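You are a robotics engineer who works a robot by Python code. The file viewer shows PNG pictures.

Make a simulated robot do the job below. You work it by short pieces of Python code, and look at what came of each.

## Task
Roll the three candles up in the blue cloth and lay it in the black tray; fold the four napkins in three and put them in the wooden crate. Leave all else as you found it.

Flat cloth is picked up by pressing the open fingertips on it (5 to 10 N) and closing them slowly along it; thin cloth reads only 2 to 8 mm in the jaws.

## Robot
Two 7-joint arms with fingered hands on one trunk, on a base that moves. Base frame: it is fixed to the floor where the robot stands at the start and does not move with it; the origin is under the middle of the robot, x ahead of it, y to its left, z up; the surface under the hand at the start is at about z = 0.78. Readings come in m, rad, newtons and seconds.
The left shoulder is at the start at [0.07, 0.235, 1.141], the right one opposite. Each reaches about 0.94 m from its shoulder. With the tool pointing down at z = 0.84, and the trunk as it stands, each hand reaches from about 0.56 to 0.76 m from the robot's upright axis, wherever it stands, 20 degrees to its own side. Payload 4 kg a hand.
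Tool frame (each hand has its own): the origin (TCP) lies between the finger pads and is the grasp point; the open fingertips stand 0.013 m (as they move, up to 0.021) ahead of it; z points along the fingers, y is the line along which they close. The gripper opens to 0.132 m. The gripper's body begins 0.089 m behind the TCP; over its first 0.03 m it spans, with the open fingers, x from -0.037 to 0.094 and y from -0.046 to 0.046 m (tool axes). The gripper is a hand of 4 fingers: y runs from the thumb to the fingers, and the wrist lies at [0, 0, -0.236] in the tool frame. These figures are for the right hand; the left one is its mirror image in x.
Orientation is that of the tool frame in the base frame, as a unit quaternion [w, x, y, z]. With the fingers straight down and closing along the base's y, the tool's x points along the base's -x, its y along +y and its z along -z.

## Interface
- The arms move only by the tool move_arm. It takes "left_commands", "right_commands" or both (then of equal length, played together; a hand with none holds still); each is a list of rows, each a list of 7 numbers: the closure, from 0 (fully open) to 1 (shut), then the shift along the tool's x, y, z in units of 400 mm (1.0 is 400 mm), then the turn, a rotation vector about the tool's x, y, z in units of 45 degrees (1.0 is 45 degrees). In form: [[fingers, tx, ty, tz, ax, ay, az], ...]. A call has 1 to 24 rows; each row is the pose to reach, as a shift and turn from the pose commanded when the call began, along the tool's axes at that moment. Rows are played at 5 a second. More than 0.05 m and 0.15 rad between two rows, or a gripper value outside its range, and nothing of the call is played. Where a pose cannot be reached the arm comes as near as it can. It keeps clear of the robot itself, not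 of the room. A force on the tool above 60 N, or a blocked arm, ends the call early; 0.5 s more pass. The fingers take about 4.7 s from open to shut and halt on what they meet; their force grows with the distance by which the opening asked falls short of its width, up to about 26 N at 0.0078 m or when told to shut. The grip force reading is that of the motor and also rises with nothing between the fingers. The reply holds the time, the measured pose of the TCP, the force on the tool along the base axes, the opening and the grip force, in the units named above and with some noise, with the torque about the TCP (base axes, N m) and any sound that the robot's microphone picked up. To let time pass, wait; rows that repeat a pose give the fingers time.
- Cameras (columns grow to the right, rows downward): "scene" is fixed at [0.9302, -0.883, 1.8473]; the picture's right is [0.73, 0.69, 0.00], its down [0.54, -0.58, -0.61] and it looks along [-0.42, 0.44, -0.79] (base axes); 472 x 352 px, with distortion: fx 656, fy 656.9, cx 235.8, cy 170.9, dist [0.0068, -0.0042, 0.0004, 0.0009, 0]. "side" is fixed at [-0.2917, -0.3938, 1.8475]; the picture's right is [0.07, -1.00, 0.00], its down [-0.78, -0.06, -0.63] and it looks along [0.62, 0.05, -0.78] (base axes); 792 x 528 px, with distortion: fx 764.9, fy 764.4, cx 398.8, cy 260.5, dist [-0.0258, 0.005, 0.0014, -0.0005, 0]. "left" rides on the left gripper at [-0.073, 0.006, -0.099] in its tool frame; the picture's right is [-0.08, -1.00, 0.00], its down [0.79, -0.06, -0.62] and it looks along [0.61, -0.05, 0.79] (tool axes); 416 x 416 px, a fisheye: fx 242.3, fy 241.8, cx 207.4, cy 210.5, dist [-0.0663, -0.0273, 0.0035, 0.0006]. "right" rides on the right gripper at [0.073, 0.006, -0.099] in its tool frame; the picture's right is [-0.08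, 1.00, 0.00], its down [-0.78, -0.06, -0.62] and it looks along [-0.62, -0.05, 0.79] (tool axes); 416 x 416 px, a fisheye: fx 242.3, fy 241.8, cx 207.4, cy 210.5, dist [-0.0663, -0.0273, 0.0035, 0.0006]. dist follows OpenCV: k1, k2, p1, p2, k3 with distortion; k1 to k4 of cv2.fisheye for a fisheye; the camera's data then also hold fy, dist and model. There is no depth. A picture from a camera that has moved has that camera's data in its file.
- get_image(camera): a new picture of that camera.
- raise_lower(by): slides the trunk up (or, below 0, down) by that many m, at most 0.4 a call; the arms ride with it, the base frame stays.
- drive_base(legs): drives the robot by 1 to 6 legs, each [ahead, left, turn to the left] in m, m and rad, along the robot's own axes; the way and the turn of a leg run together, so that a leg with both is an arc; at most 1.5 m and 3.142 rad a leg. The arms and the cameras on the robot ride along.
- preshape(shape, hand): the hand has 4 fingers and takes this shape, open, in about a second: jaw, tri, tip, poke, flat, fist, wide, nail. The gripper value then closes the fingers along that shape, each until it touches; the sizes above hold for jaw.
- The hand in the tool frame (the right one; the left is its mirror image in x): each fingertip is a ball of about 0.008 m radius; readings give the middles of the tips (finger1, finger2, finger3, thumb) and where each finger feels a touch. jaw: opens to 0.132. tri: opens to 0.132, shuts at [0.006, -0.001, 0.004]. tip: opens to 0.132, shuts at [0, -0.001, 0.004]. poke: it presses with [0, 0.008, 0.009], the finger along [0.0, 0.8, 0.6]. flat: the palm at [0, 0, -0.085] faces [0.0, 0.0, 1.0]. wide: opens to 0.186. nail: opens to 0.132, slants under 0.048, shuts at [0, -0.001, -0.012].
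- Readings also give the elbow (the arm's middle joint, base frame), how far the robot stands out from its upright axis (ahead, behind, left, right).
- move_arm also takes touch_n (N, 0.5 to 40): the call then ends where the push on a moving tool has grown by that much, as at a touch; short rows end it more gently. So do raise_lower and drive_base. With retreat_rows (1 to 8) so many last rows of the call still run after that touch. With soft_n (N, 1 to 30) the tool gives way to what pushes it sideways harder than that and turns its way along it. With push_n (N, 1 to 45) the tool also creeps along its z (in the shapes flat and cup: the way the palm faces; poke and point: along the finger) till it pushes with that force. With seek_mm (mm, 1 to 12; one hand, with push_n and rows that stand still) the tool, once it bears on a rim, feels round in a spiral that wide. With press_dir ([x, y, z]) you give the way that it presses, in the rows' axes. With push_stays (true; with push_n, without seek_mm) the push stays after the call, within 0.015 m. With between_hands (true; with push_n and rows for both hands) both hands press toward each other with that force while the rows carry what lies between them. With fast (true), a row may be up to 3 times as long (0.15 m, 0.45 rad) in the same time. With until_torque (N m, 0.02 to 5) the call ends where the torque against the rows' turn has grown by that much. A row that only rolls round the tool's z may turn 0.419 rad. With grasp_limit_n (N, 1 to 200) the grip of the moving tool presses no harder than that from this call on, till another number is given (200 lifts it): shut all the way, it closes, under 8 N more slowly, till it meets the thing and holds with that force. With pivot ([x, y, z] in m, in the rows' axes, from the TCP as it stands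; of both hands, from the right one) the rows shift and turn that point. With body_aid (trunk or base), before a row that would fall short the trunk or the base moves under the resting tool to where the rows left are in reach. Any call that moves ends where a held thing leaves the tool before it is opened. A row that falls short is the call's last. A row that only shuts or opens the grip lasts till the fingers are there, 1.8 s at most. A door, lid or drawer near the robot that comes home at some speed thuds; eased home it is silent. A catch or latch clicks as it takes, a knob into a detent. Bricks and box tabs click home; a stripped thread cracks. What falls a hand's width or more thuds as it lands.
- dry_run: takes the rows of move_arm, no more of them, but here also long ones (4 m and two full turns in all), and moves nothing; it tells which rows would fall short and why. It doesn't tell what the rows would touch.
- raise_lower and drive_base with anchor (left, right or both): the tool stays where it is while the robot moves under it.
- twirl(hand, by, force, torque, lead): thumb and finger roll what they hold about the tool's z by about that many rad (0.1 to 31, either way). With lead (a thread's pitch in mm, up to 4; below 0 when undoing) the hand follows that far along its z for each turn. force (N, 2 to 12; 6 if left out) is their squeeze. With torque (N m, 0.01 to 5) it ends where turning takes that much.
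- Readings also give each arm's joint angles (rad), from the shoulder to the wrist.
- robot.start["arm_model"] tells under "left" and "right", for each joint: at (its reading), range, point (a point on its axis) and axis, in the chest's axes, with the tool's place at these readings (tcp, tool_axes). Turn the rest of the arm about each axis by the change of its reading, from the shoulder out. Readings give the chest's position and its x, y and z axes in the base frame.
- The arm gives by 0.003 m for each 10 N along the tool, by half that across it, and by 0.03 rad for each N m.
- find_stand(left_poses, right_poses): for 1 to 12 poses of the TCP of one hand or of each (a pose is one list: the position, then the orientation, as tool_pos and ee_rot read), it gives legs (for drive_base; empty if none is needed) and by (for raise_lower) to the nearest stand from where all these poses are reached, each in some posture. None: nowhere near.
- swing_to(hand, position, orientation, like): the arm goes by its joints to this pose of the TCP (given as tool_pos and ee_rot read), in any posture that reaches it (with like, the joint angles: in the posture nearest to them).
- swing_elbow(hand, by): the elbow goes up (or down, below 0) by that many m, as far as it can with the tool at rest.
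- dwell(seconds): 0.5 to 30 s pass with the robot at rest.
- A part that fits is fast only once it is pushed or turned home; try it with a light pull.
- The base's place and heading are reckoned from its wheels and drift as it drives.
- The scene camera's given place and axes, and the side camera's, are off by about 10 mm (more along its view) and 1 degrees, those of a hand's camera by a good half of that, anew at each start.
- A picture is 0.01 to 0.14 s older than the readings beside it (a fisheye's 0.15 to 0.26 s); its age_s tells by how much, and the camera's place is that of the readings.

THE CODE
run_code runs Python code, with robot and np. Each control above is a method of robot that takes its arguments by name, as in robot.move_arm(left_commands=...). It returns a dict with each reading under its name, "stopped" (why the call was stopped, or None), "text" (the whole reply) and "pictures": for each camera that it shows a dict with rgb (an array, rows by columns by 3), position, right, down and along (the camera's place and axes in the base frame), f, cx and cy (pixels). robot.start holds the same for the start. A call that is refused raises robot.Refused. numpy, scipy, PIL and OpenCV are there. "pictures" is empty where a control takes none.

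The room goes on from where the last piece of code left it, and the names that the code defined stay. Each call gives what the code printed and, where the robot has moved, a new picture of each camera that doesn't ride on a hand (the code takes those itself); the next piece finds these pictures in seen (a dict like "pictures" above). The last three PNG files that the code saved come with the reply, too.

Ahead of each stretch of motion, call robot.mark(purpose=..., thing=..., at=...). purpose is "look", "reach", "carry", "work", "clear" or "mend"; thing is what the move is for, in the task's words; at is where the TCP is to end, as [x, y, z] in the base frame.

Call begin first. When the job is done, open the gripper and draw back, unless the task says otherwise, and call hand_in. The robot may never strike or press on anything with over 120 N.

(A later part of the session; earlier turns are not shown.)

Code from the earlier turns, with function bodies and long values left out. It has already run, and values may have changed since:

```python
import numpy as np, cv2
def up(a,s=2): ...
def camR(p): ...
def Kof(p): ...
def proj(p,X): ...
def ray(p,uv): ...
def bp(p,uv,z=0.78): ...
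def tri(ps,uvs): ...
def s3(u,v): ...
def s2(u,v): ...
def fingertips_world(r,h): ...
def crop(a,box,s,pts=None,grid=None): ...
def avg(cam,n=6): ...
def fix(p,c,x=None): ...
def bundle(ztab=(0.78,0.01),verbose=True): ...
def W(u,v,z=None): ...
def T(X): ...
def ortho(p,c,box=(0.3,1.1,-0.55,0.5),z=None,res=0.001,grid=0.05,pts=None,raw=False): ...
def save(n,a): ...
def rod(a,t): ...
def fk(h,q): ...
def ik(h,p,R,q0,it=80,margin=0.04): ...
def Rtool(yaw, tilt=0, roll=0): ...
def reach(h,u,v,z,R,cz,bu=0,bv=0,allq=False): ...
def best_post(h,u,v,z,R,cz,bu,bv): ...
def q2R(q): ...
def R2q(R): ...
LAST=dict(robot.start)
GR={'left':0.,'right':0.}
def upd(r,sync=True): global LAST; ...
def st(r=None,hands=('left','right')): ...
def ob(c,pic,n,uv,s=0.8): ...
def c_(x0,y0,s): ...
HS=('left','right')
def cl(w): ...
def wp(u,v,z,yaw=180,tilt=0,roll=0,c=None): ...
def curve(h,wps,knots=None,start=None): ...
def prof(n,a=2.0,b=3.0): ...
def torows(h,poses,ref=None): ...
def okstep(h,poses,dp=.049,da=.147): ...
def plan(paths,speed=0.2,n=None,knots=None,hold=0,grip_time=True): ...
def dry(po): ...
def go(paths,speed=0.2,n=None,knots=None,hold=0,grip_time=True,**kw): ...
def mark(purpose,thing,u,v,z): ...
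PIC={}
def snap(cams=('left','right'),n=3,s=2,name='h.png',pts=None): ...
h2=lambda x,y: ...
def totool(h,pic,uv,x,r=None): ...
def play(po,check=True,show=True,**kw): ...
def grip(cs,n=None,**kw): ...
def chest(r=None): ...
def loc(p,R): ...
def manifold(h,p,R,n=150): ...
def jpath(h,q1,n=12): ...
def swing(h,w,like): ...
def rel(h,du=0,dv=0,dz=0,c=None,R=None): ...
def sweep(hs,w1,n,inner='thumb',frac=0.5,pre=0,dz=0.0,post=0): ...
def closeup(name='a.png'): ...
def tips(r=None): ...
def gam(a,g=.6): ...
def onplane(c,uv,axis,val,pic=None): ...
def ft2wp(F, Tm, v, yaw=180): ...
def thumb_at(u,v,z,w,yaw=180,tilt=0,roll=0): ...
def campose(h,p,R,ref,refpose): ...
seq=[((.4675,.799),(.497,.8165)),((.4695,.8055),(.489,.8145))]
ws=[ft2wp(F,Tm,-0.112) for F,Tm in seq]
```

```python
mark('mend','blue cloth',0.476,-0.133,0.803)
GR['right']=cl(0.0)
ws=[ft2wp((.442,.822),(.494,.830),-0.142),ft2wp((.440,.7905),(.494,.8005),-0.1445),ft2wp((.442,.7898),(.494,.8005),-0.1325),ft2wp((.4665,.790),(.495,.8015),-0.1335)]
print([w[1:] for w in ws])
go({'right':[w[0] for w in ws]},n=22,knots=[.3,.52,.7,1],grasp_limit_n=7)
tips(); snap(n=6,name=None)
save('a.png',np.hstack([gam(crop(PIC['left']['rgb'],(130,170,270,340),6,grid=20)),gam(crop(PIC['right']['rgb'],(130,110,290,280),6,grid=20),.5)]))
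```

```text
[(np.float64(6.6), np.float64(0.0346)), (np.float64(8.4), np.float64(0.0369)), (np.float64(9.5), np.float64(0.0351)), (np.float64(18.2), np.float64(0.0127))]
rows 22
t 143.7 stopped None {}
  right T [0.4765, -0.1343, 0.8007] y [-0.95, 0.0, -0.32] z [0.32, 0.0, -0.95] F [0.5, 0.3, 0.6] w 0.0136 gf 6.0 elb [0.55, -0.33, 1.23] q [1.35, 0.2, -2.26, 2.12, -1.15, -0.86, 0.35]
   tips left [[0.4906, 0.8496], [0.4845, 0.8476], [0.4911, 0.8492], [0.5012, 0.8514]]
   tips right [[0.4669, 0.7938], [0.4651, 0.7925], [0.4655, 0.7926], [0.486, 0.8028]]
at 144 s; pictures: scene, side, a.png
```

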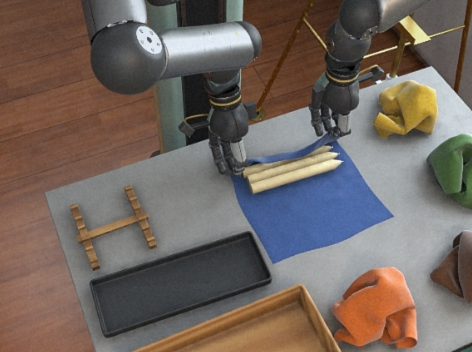

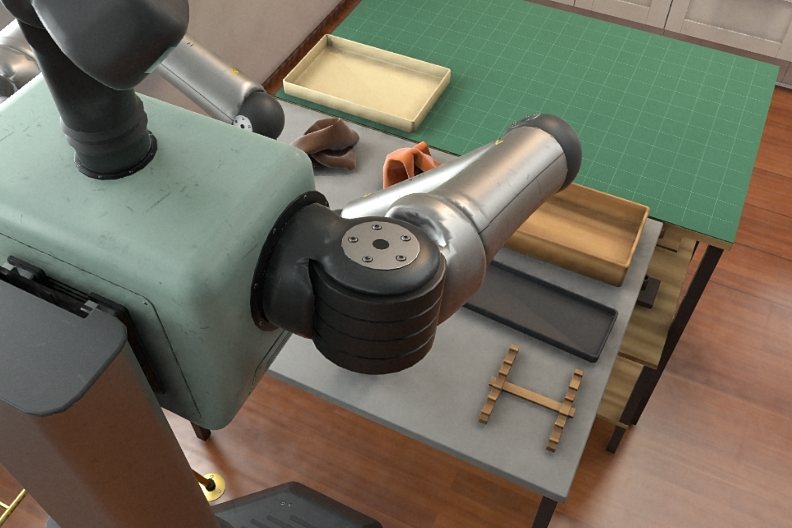

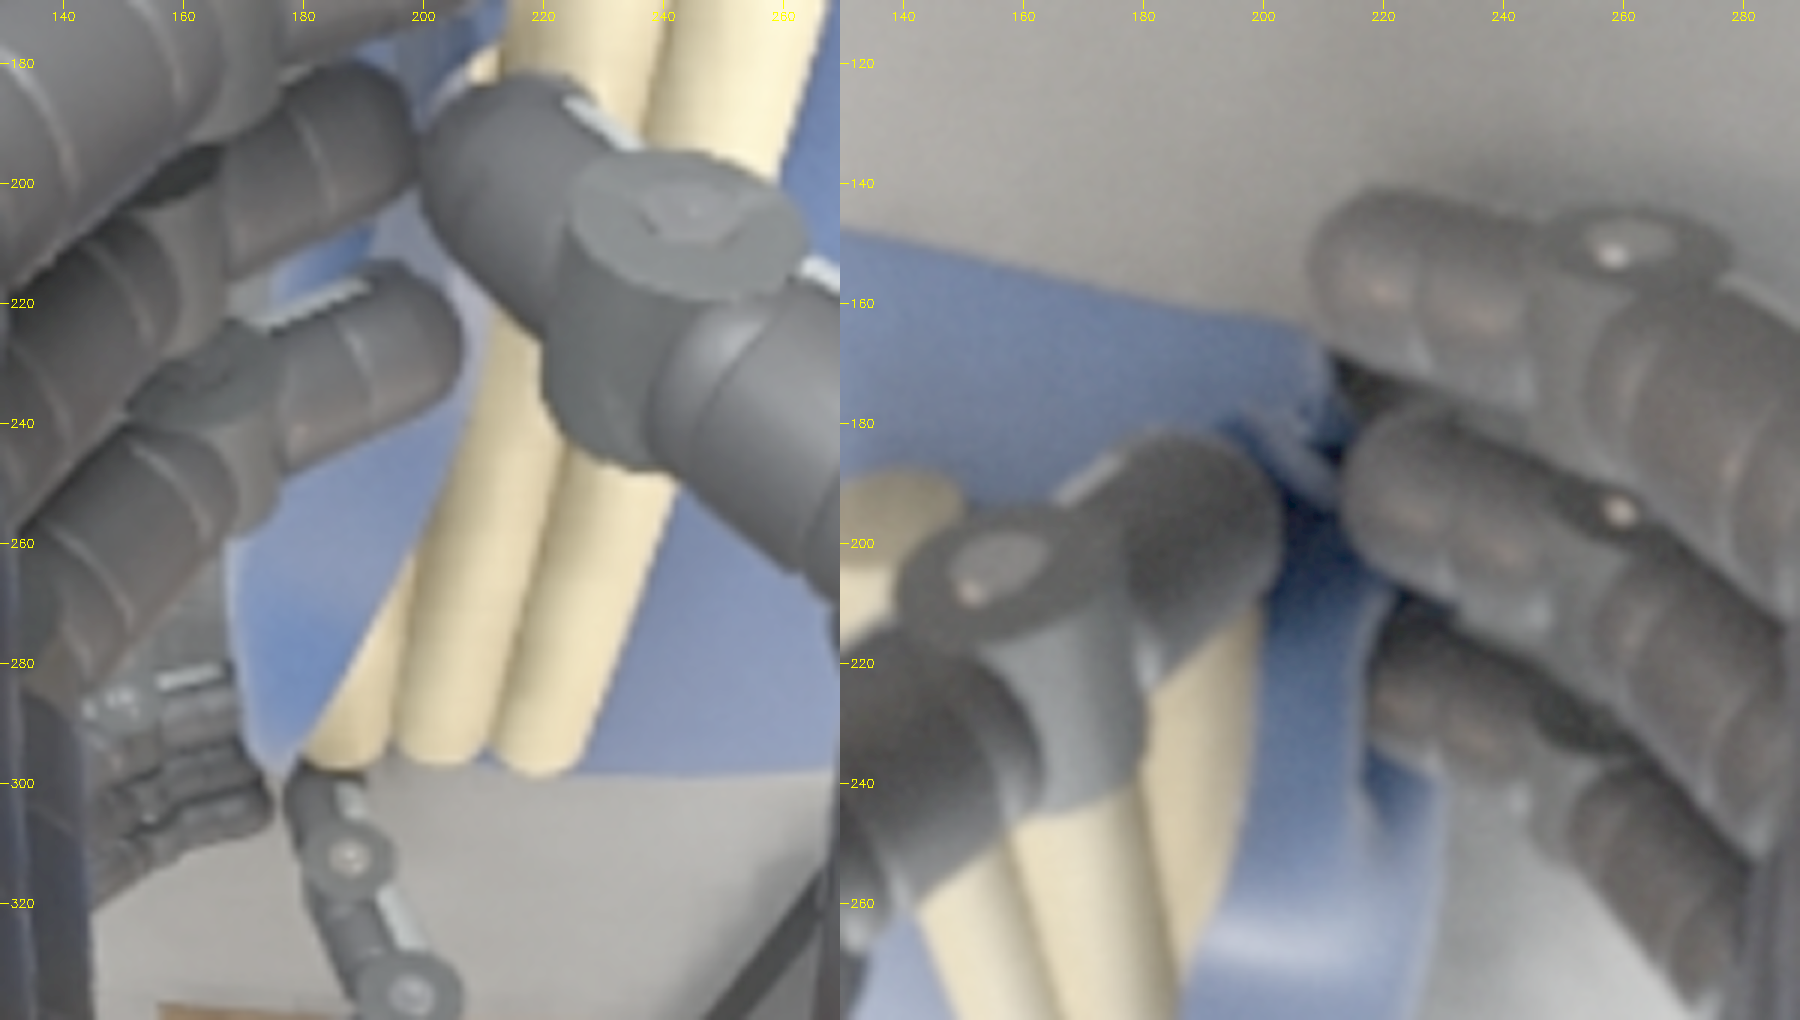

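```python
go({'right':[wp(0.4735,-0.1315,0.7985,tilt=12,c=1.0)]},n=4,hold=3,grasp_limit_n=7); tips()
snap(n=4,name=None); a1=gam(crop(PIC['right']['rgb'],(130,110,290,280),5,grid=20),.5)
go({'right':[wp(0.473,-0.130,0.822,tilt=4,c=1.0)]},n=5); tips()
snap(n=4,name=None)
save('a.png',np.hstack([a1,gam(crop(PIC['right']['rgb'],(130,110,290,280),5,grid=20),.5)]))
PIC['scene']=avg('scene',8); save('c.png',gam(crop(PIC['scene']['rgb'],(210,110,360,210),6,grid=10),.7))
```

```text
rows 7
t 145.9 stopped None {}
  right T [0.4718, -0.1318, 0.7999] y [-0.98, 0.0, -0.22] z [0.22, 0.0, -0.98] F [0.2, 0.4, 1.2] w 0.0034 gf 7.2 elb [0.54, -0.35, 1.24] q [1.37, 0.25, -2.22, 2.1, -1.09, -0.73, 0.24]
   tips left [[0.4906, 0.8496], [0.4845, 0.8476], [0.4911, 0.8492], [0.5012, 0.8514]]
   tips right [[0.4664, 0.7943], [0.4644, 0.7945], [0.4657, 0.7944], [0.4769, 0.7999]]
rows 5
t 147.6 stopped None {}
  right T [0.4712, -0.13, 0.8235] y [-1.0, 0.0, -0.07] z [0.07, 0.0, -1.0] F [0.3, 0.4, -0.3] w 0.0031 gf 7.0 elb [0.55, -0.36, 1.26] q [1.43, 0.3, -2.14, 2.1, -1.1, -0.5, 0.18]
   tips left [[0.4907, 0.8496], [0.4845, 0.8476], [0.4911, 0.8492], [0.5013, 0.8514]]
   tips right [[0.4653, 0.8192], [0.4627, 0.8185], [0.4661, 0.8188], [0.4762, 0.8228]]
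at 148 s; pictures: scene, side, a.png, c.png
```

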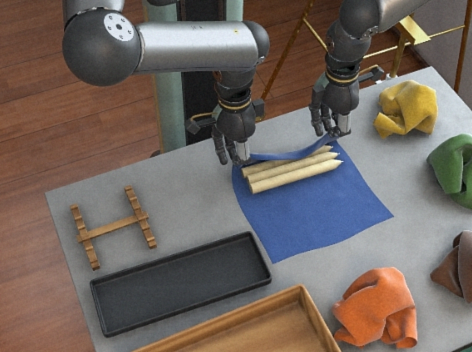

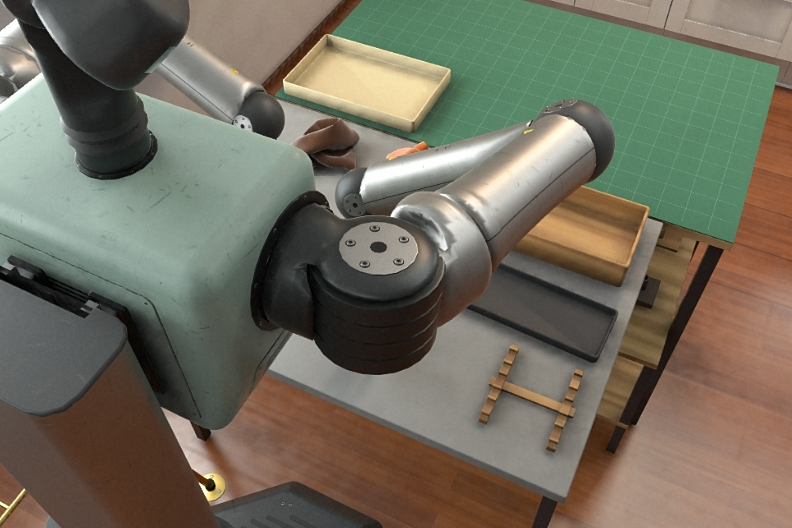

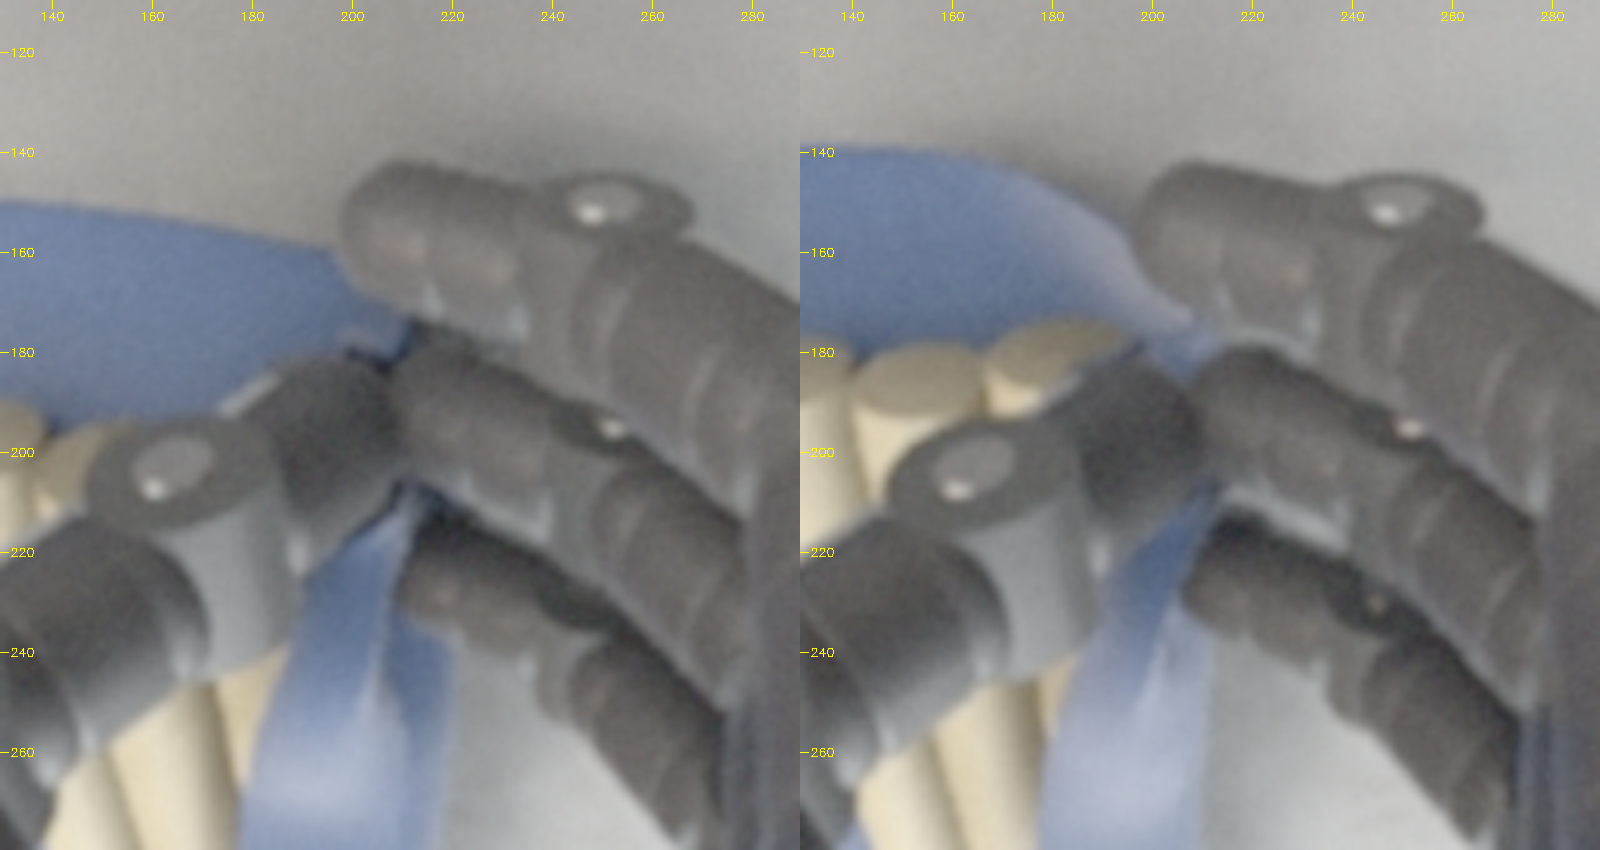

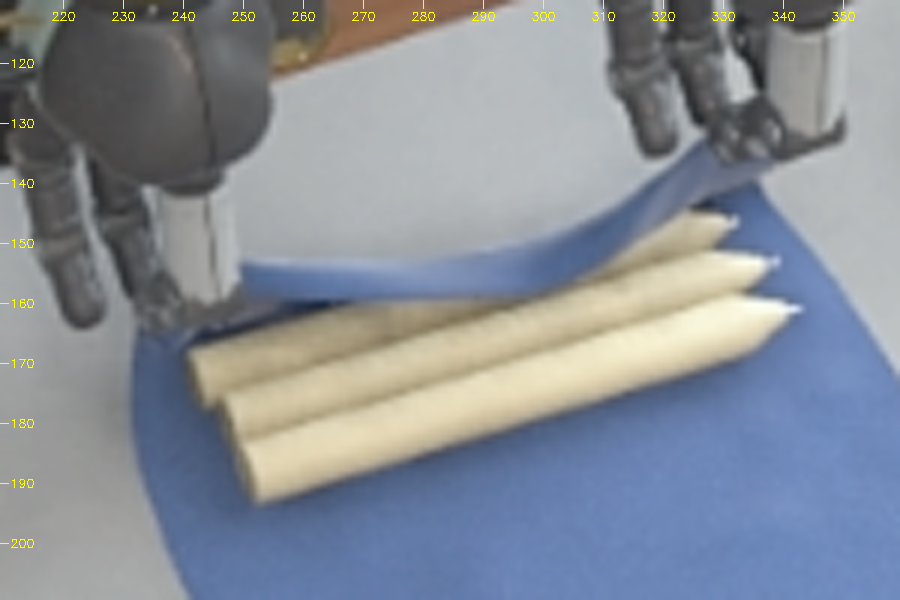

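```python
mark('work','blue cloth',0.545,-0.13,0.82)
pa={'right':[wp(0.486,-0.131,0.829,tilt=-3),wp(0.503,-0.132,0.825,tilt=-8)],
    'left':[wp(0.520,0.076,0.848,tilt=-4),wp(0.545,0.082,0.826,tilt=-8)]}
go(pa,n=8,knots=[.5,1])
closeup()
PIC['scene']=avg('scene',6); save('c.png',gam(crop(PIC['scene']['rgb'],(210,110,380,220),6,grid=10),.7))
```

```text
rows 8
t 149.5 stopped None {}
  right T [0.5014, -0.1326, 0.8261] y [-0.99, 0.0, 0.13] z [-0.13, 0.01, -0.99] F [-0.4, 0.3, -0.2] w 0.0031 gf 7.4 elb [0.55, -0.38, 1.28] q [1.46, 0.35, -2.1, 1.92, -1.06, -0.16, -0.05]
  left T [0.5453, 0.081, 0.8261] y [-0.99, -0.0, 0.14] z [-0.14, -0.0, -0.99] F [-0.2, -0.6, 0.3] w 0.0006 gf 7.5 elb [0.53, 0.32, 1.28] q [1.46, 0.48, -2.07, 1.83, -1.09, -0.1, -0.25]
at 150 s; pictures: scene, side, a.png, c.png
```

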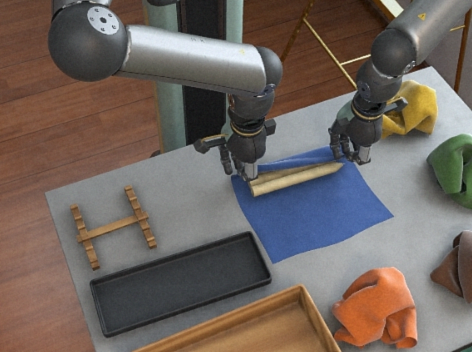

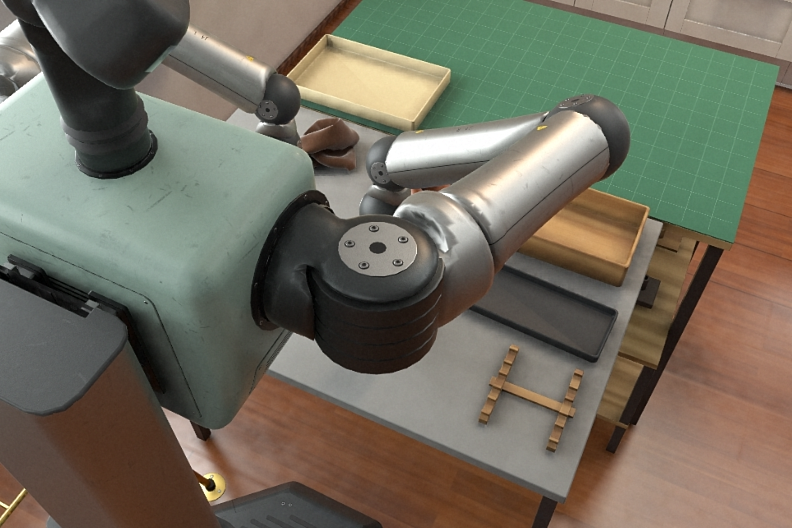

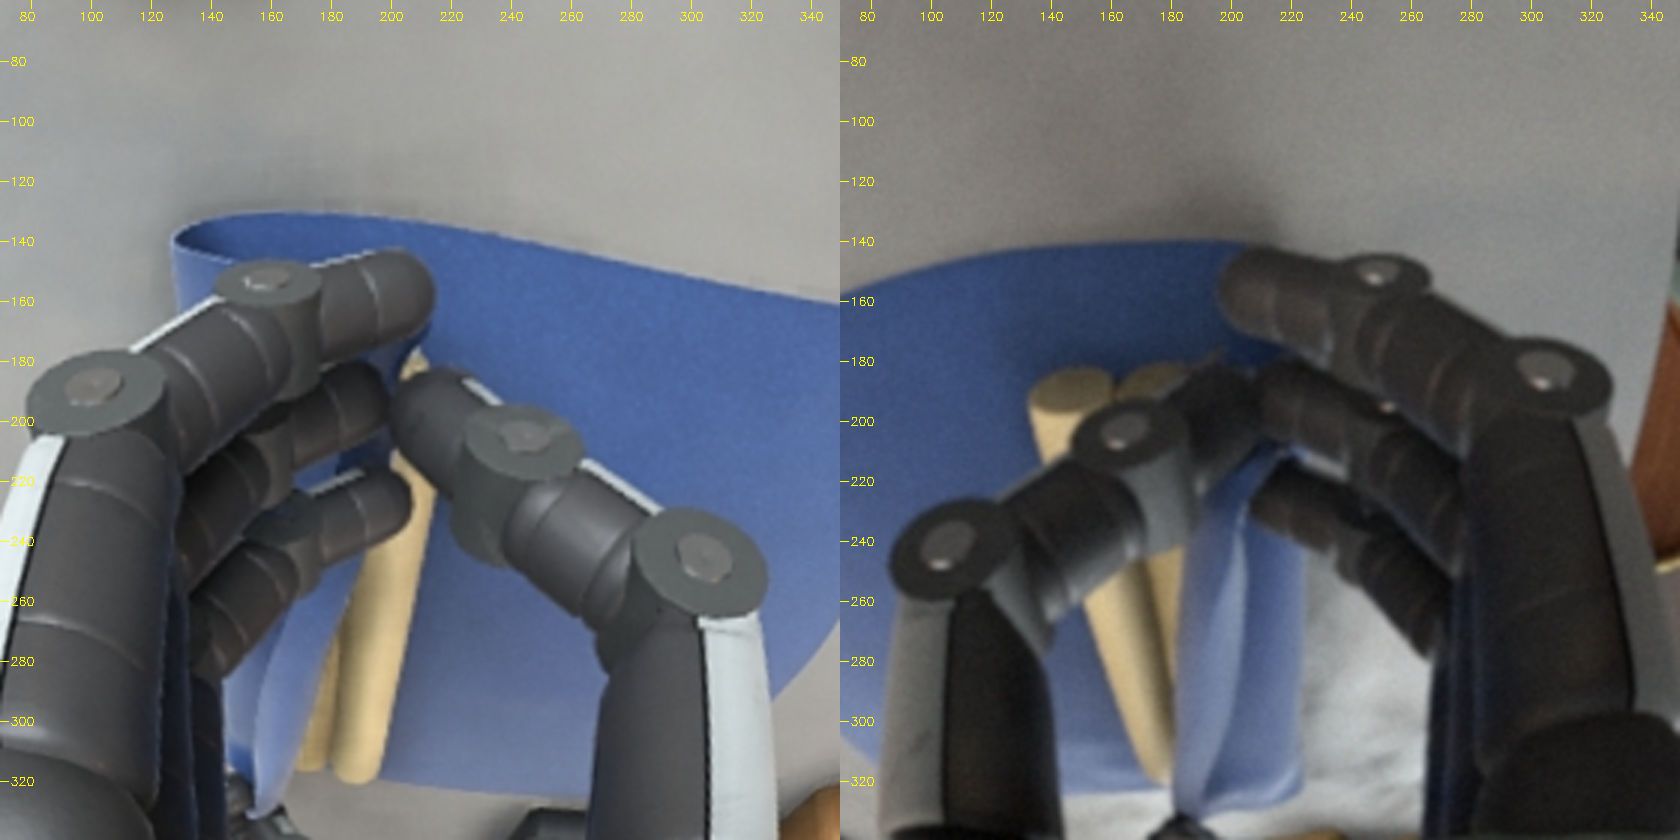

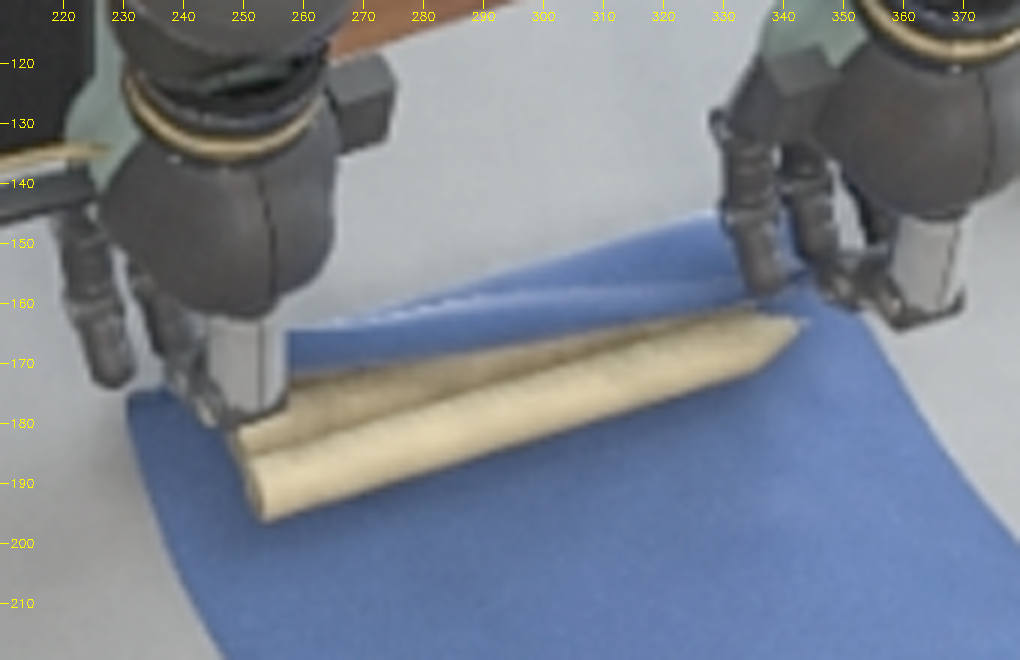

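```python
pa={'right':[wp(0.513,-0.133,0.821,tilt=-8)],'left':[wp(0.563,0.084,0.815,tilt=-6)]}
go(pa,n=4,show=False)
pa={'right':[wp(0.518,-0.133,0.822,tilt=2,c=cl(.012)),wp(0.536,-0.130,0.825,tilt=14,c=cl(.022)),wp(0.560,-0.128,0.825,tilt=14,c=cl(.024))]}
go(pa,n=11,knots=[.3,.65,1])
closeup()
PIC['scene']=avg('scene',6); save('c.png',gam(crop(PIC['scene']['rgb'],(210,110,380,220),6,grid=10),.7))
```

```text
rows 11
t 153.6 stopped None {}
  right T [0.5584, -0.1287, 0.8265] y [-0.97, 0.0, -0.25] z [0.25, 0.0, -0.97] F [0.2, -0.0, 0.2] w 0.0226 gf 0.0 elb [0.55, -0.36, 1.28] q [1.48, 0.3, -2.16, 1.99, -1.04, -0.58, 0.06]
at 154 s; pictures: scene, side, a.png, c.png
```

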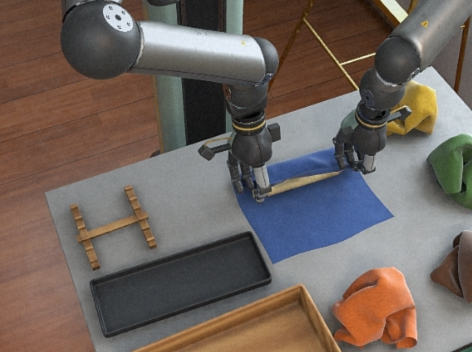

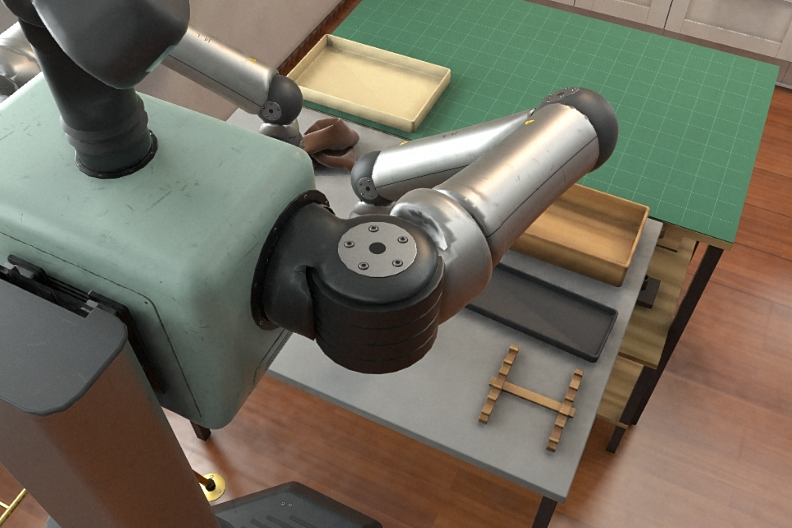

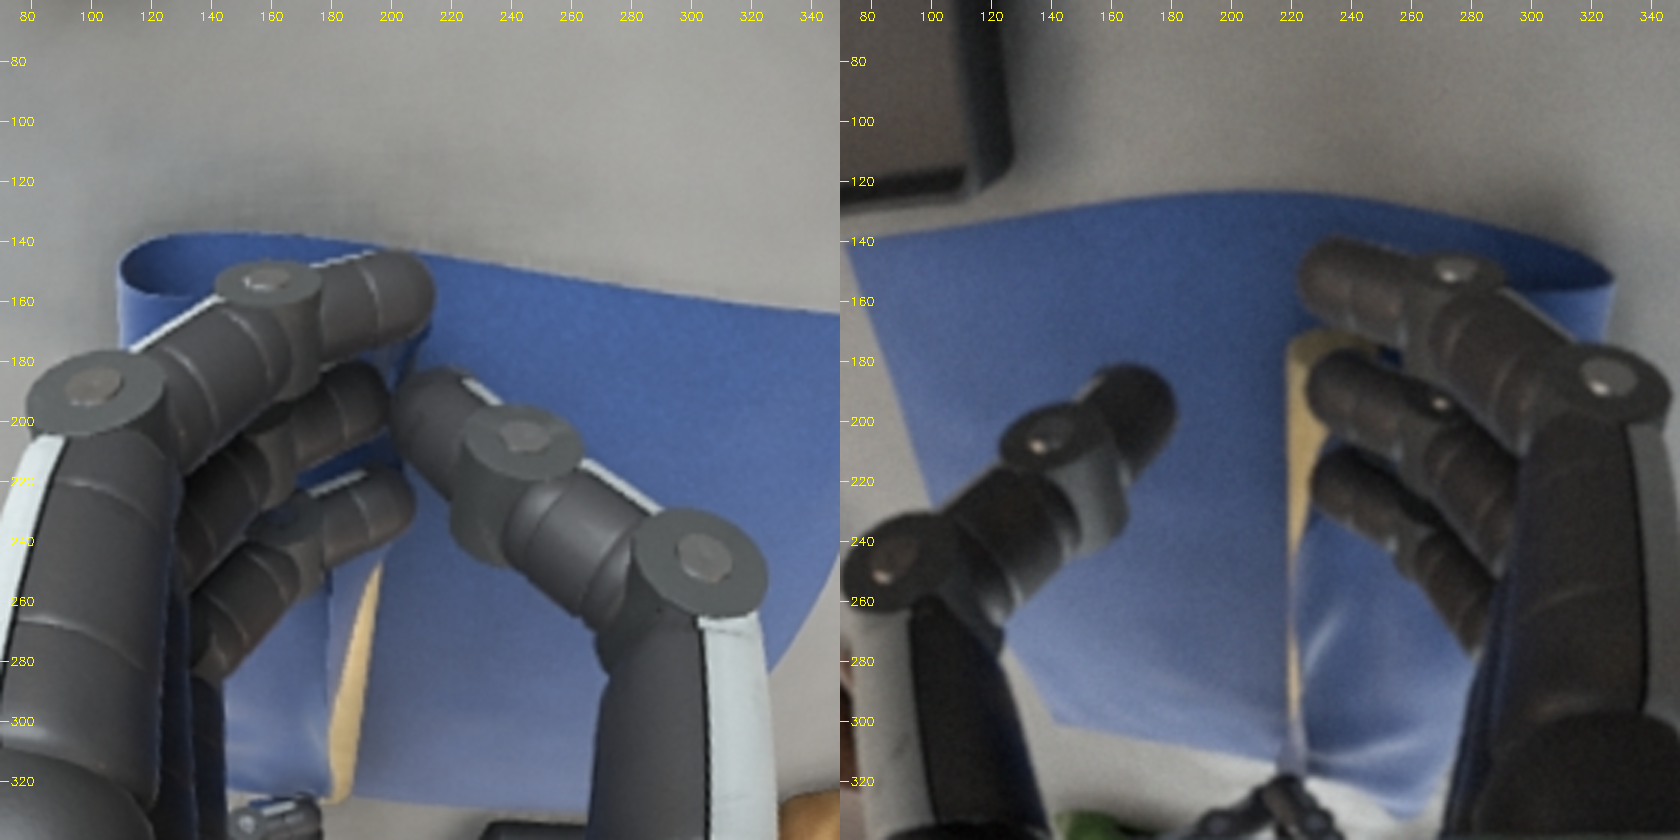

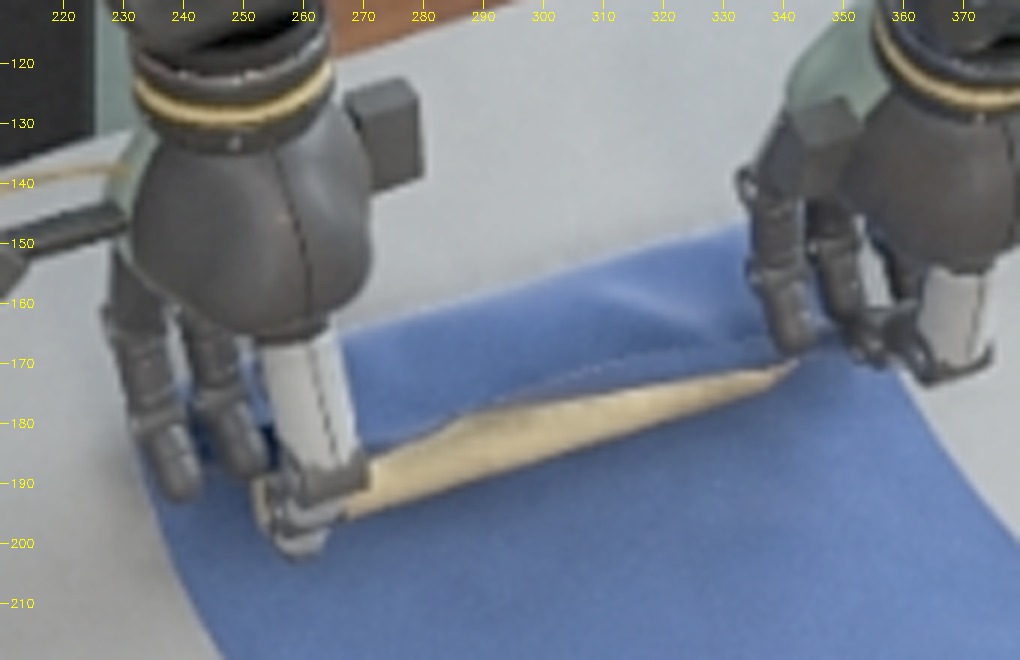

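```python
mark('clear','blue cloth',0.60,0.07,0.86)
GR['left']=cl(0.001); go({'left':[wp(0.566,0.084,0.814,tilt=-3,c=cl(.016))]},n=4,show=False)
mark('reach','blue cloth',0.655,-0.105,0.80)
pa={'right':[wp(0.575,-0.125,0.85,tilt=8,c=cl(.03)),wp(0.605,-0.115,0.865,tilt=0,c=cl(.0455))],
    'left':[wp(0.580,0.082,0.845,tilt=0,c=cl(.025)),wp(0.605,0.070,0.865,tilt=0,c=cl(.0455))]}
go(pa,n=7,knots=[.5,1])
snap(n=4,name=None)
save('a.png',np.hstack([gam(crop(PIC['left']['rgb'],(40,60,340,340),3,grid=20)),gam(crop(PIC['right']['rgb'],(80,60,380,340),3,grid=20),.5)]))
PIC['scene']=avg('scene',6); save('c.png',gam(crop(PIC['scene']['rgb'],(210,110,400,270),6,grid=10),.7))
```

```text
rows 7
t 156.9 stopped None {}
  right T [0.6029, -0.1159, 0.867] y [-1.0, 0.0, -0.01] z [0.01, 0.0, -1.0] F [-0.3, -0.0, -0.1] w 0.0428 gf 0.0 elb [0.55, -0.36, 1.31] q [1.56, 0.31, -2.04, 1.77, -1.1, -0.11, -0.13]
  left T [0.6052, 0.0687, 0.8659] y [-1.0, -0.0, 0.0] z [-0.0, -0.0, -1.0] F [-0.6, 0.2, -0.5] w 0.0425 gf 0.0 elb [0.54, 0.31, 1.31] q [1.54, 0.46, -2.02, 1.81, -1.13, -0.13, -0.24]
at 157 s; pictures: scene, side, a.png, c.png
```

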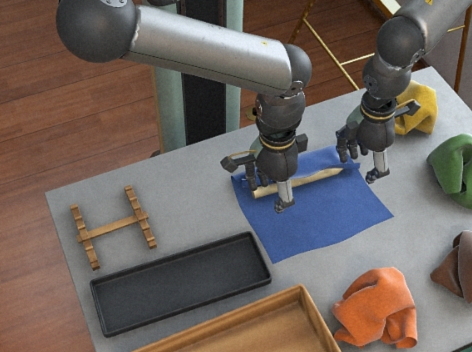

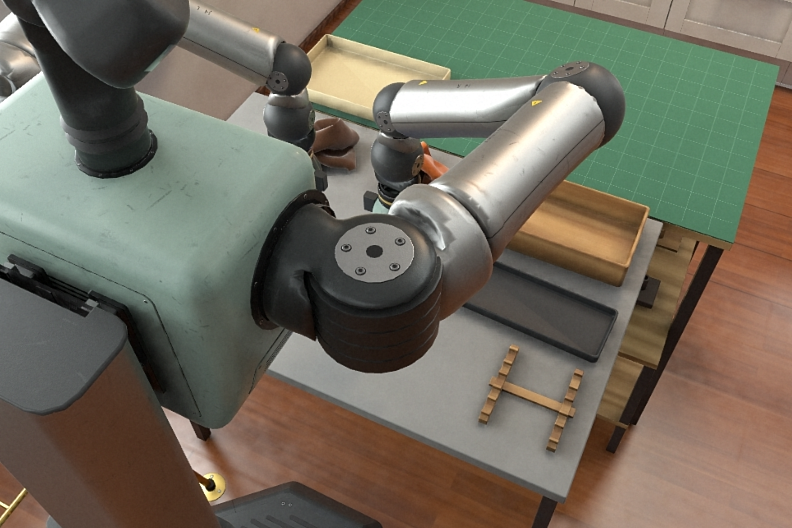

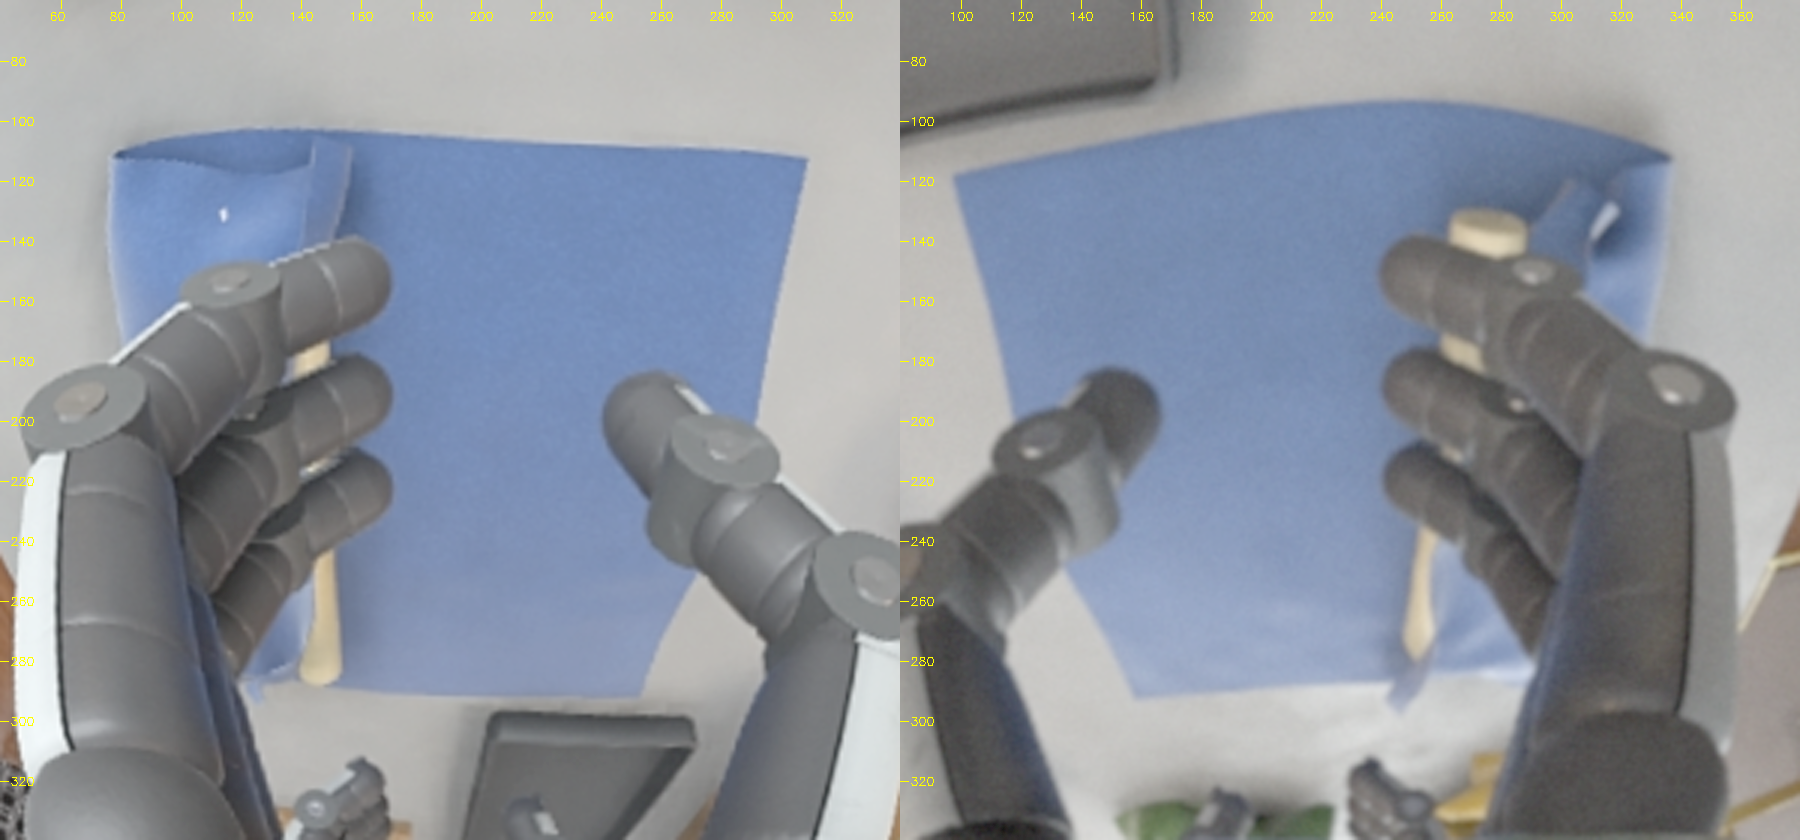

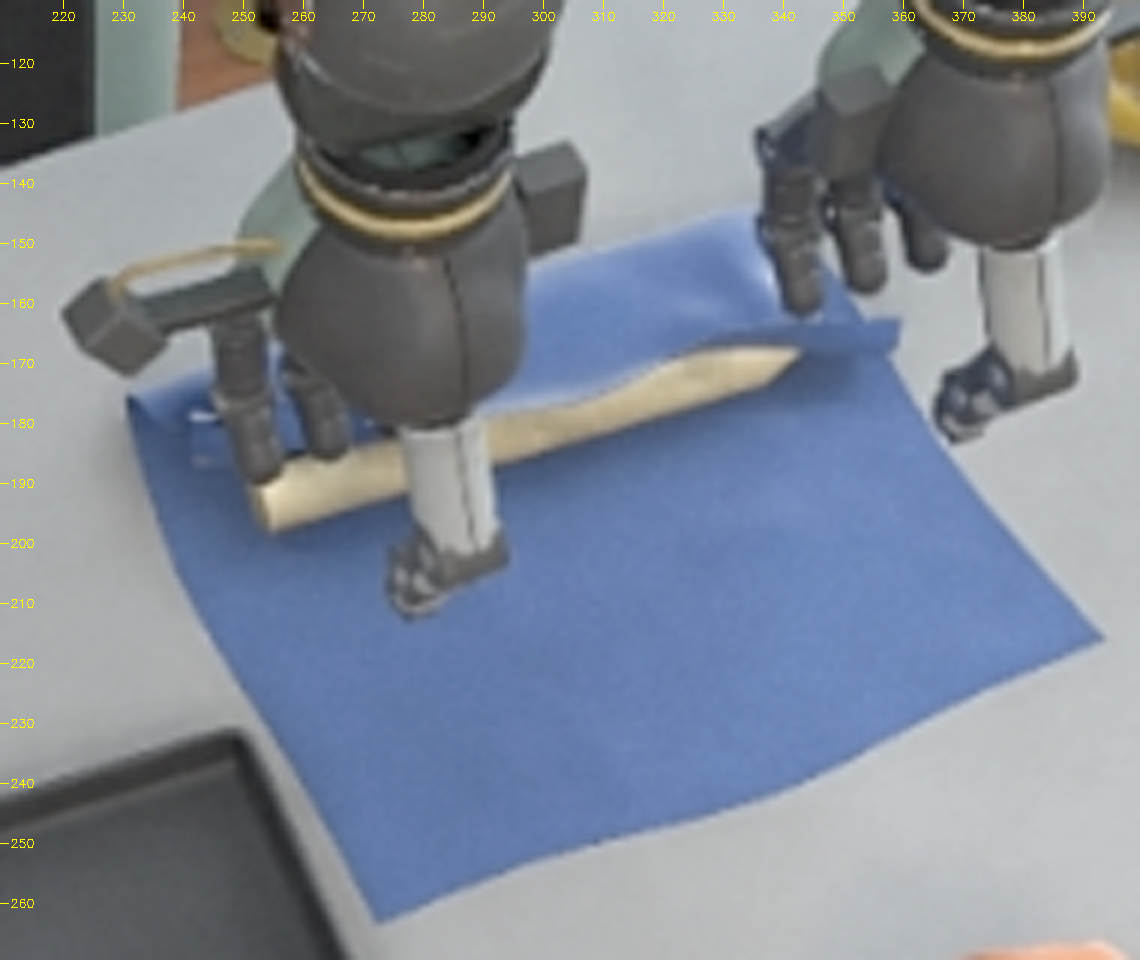

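```python
save('b.png',np.vstack([gam(ortho(PIC['right'],'right',box=(0.46,0.72,-0.19,0.14),z=0.781,res=.0004,grid=.02),.6),ortho(PIC['left'],'left',box=(0.46,0.72,-0.19,0.14),z=0.781,res=.0004,grid=.02)]))
print(onplane('right',[(97,118),(110,180),(120,215)],'z',.781).round(4),onplane('left',[(309,112),(294,180),(275,245)],'z',.781).round(4))
```

```text
[[ 0.6962 -0.1523  0.781 ]
 [ 0.7007 -0.0862  0.781 ]
 [ 0.7033 -0.0413  0.781 ]] [[ 0.6889  0.1084  0.781 ]
 [ 0.6916  0.0387  0.781 ]
 [ 0.6959 -0.0509  0.781 ]]
at 157 s; pictures: b.png
```

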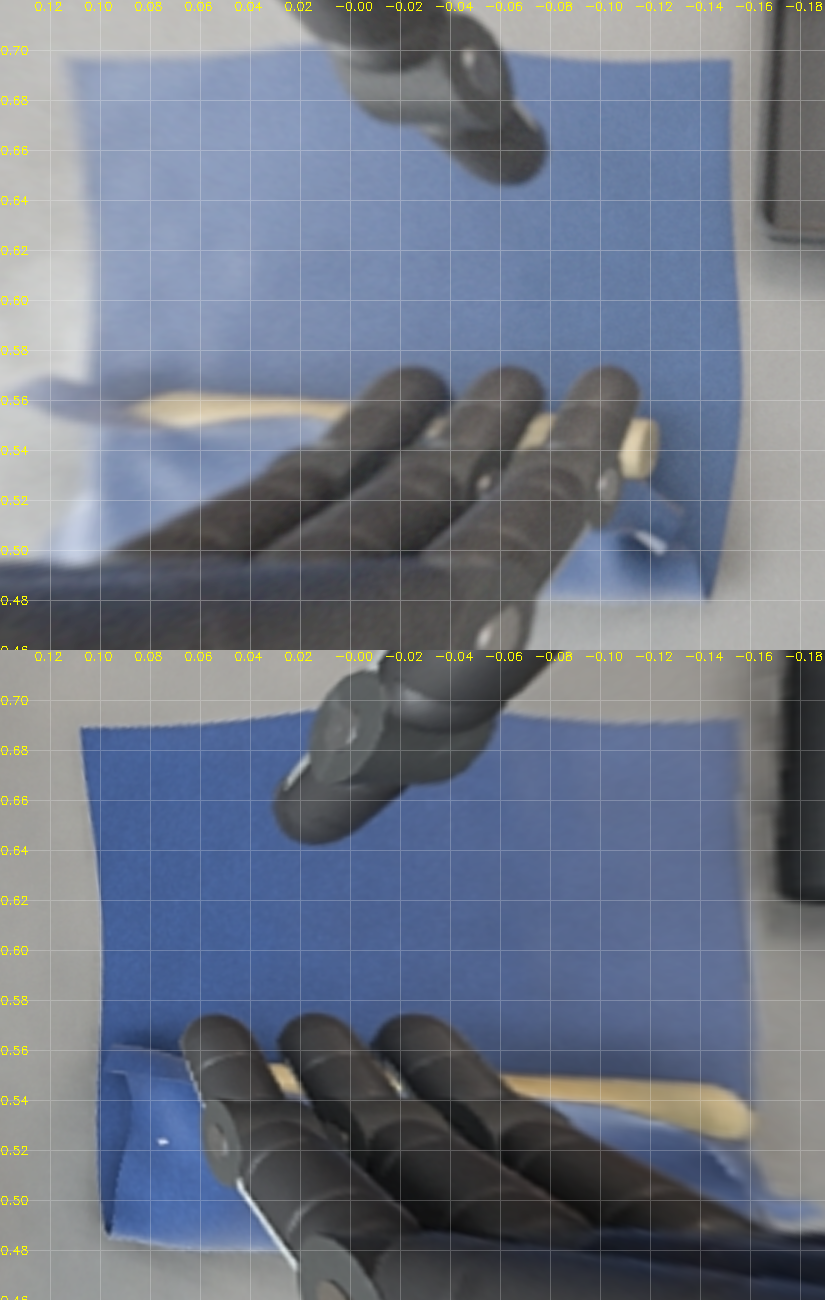

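```python
mark('reach','blue cloth',0.684,-0.113,0.795)
pa={'right':[thumb_at(0.675,-0.143,0.825,.0455,yaw=100,tilt=-1.5),thumb_at(0.684,-0.146,0.7955,.0455,yaw=90,tilt=-1.5)],
    'left':[thumb_at(0.672,0.100,0.825,.0455,yaw=260,tilt=-1.5),thumb_at(0.680,0.102,0.7955,.0455,yaw=270,tilt=-1.5)]}
go(pa,n=15,knots=[.78,1]); tips()
snap(n=4,name=None)
save('a.png',np.hstack([gam(crop(PIC['left']['rgb'],(70,60,350,340),3,grid=20)),gam(crop(PIC['right']['rgb'],(70,60,350,340),3,grid=20),.5)]))
save('b.png',np.vstack([gam(ortho(PIC['right'],'right',box=(0.62,0.74,-0.19,0.14),z=0.781,res=.0004,grid=.02),.6),ortho(PIC['left'],'left',box=(0.62,0.74,-0.19,0.14),z=0.781,res=.0004,grid=.02)]))
for h in HS: print(T(fingertips_world(LAST,h)).round(4).tolist())
```

```text
rows 15
t 160.3 stopped None {}
  right T [0.6826, -0.1141, 0.8023] y [0.0, 1.0, 0.03] z [0.0, 0.03, -1.0] F [-0.0, 0.1, -0.2] w 0.0434 gf 0.0 elb [0.54, -0.34, 1.23] q [1.3, 0.26, -1.84, 1.28, -1.15, -0.15, 1.03]
  left T [0.6802, 0.0683, 0.8002] y [0.0, -1.0, 0.03] z [-0.0, -0.03, -1.0] F [-0.4, 0.2, -0.5] w 0.0443 gf 0.1 elb [0.53, 0.29, 1.23] q [1.29, 0.39, -1.83, 1.35, -1.14, -0.16, 0.96]
   tips left [[0.6575, 0.7958], [0.6806, 0.7949], [0.7029, 0.7955], [0.6806, 0.7949]]
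   tips right [[0.6602, 0.797], [0.6825, 0.7964], [0.7058, 0.7974], [0.6826, 0.7976]]
[[0.6575, 0.0369, 0.7958], [0.6806, 0.0388, 0.7949], [0.7029, 0.0384, 0.7955], [0.6806, 0.0994, 0.7949]]
[[0.6602, -0.0841, 0.797], [0.6825, -0.0835, 0.7964], [0.7058, -0.084, 0.7974], [0.6826, -0.1461, 0.7976]]
at 160 s; pictures: scene, side, a.png, b.png
```

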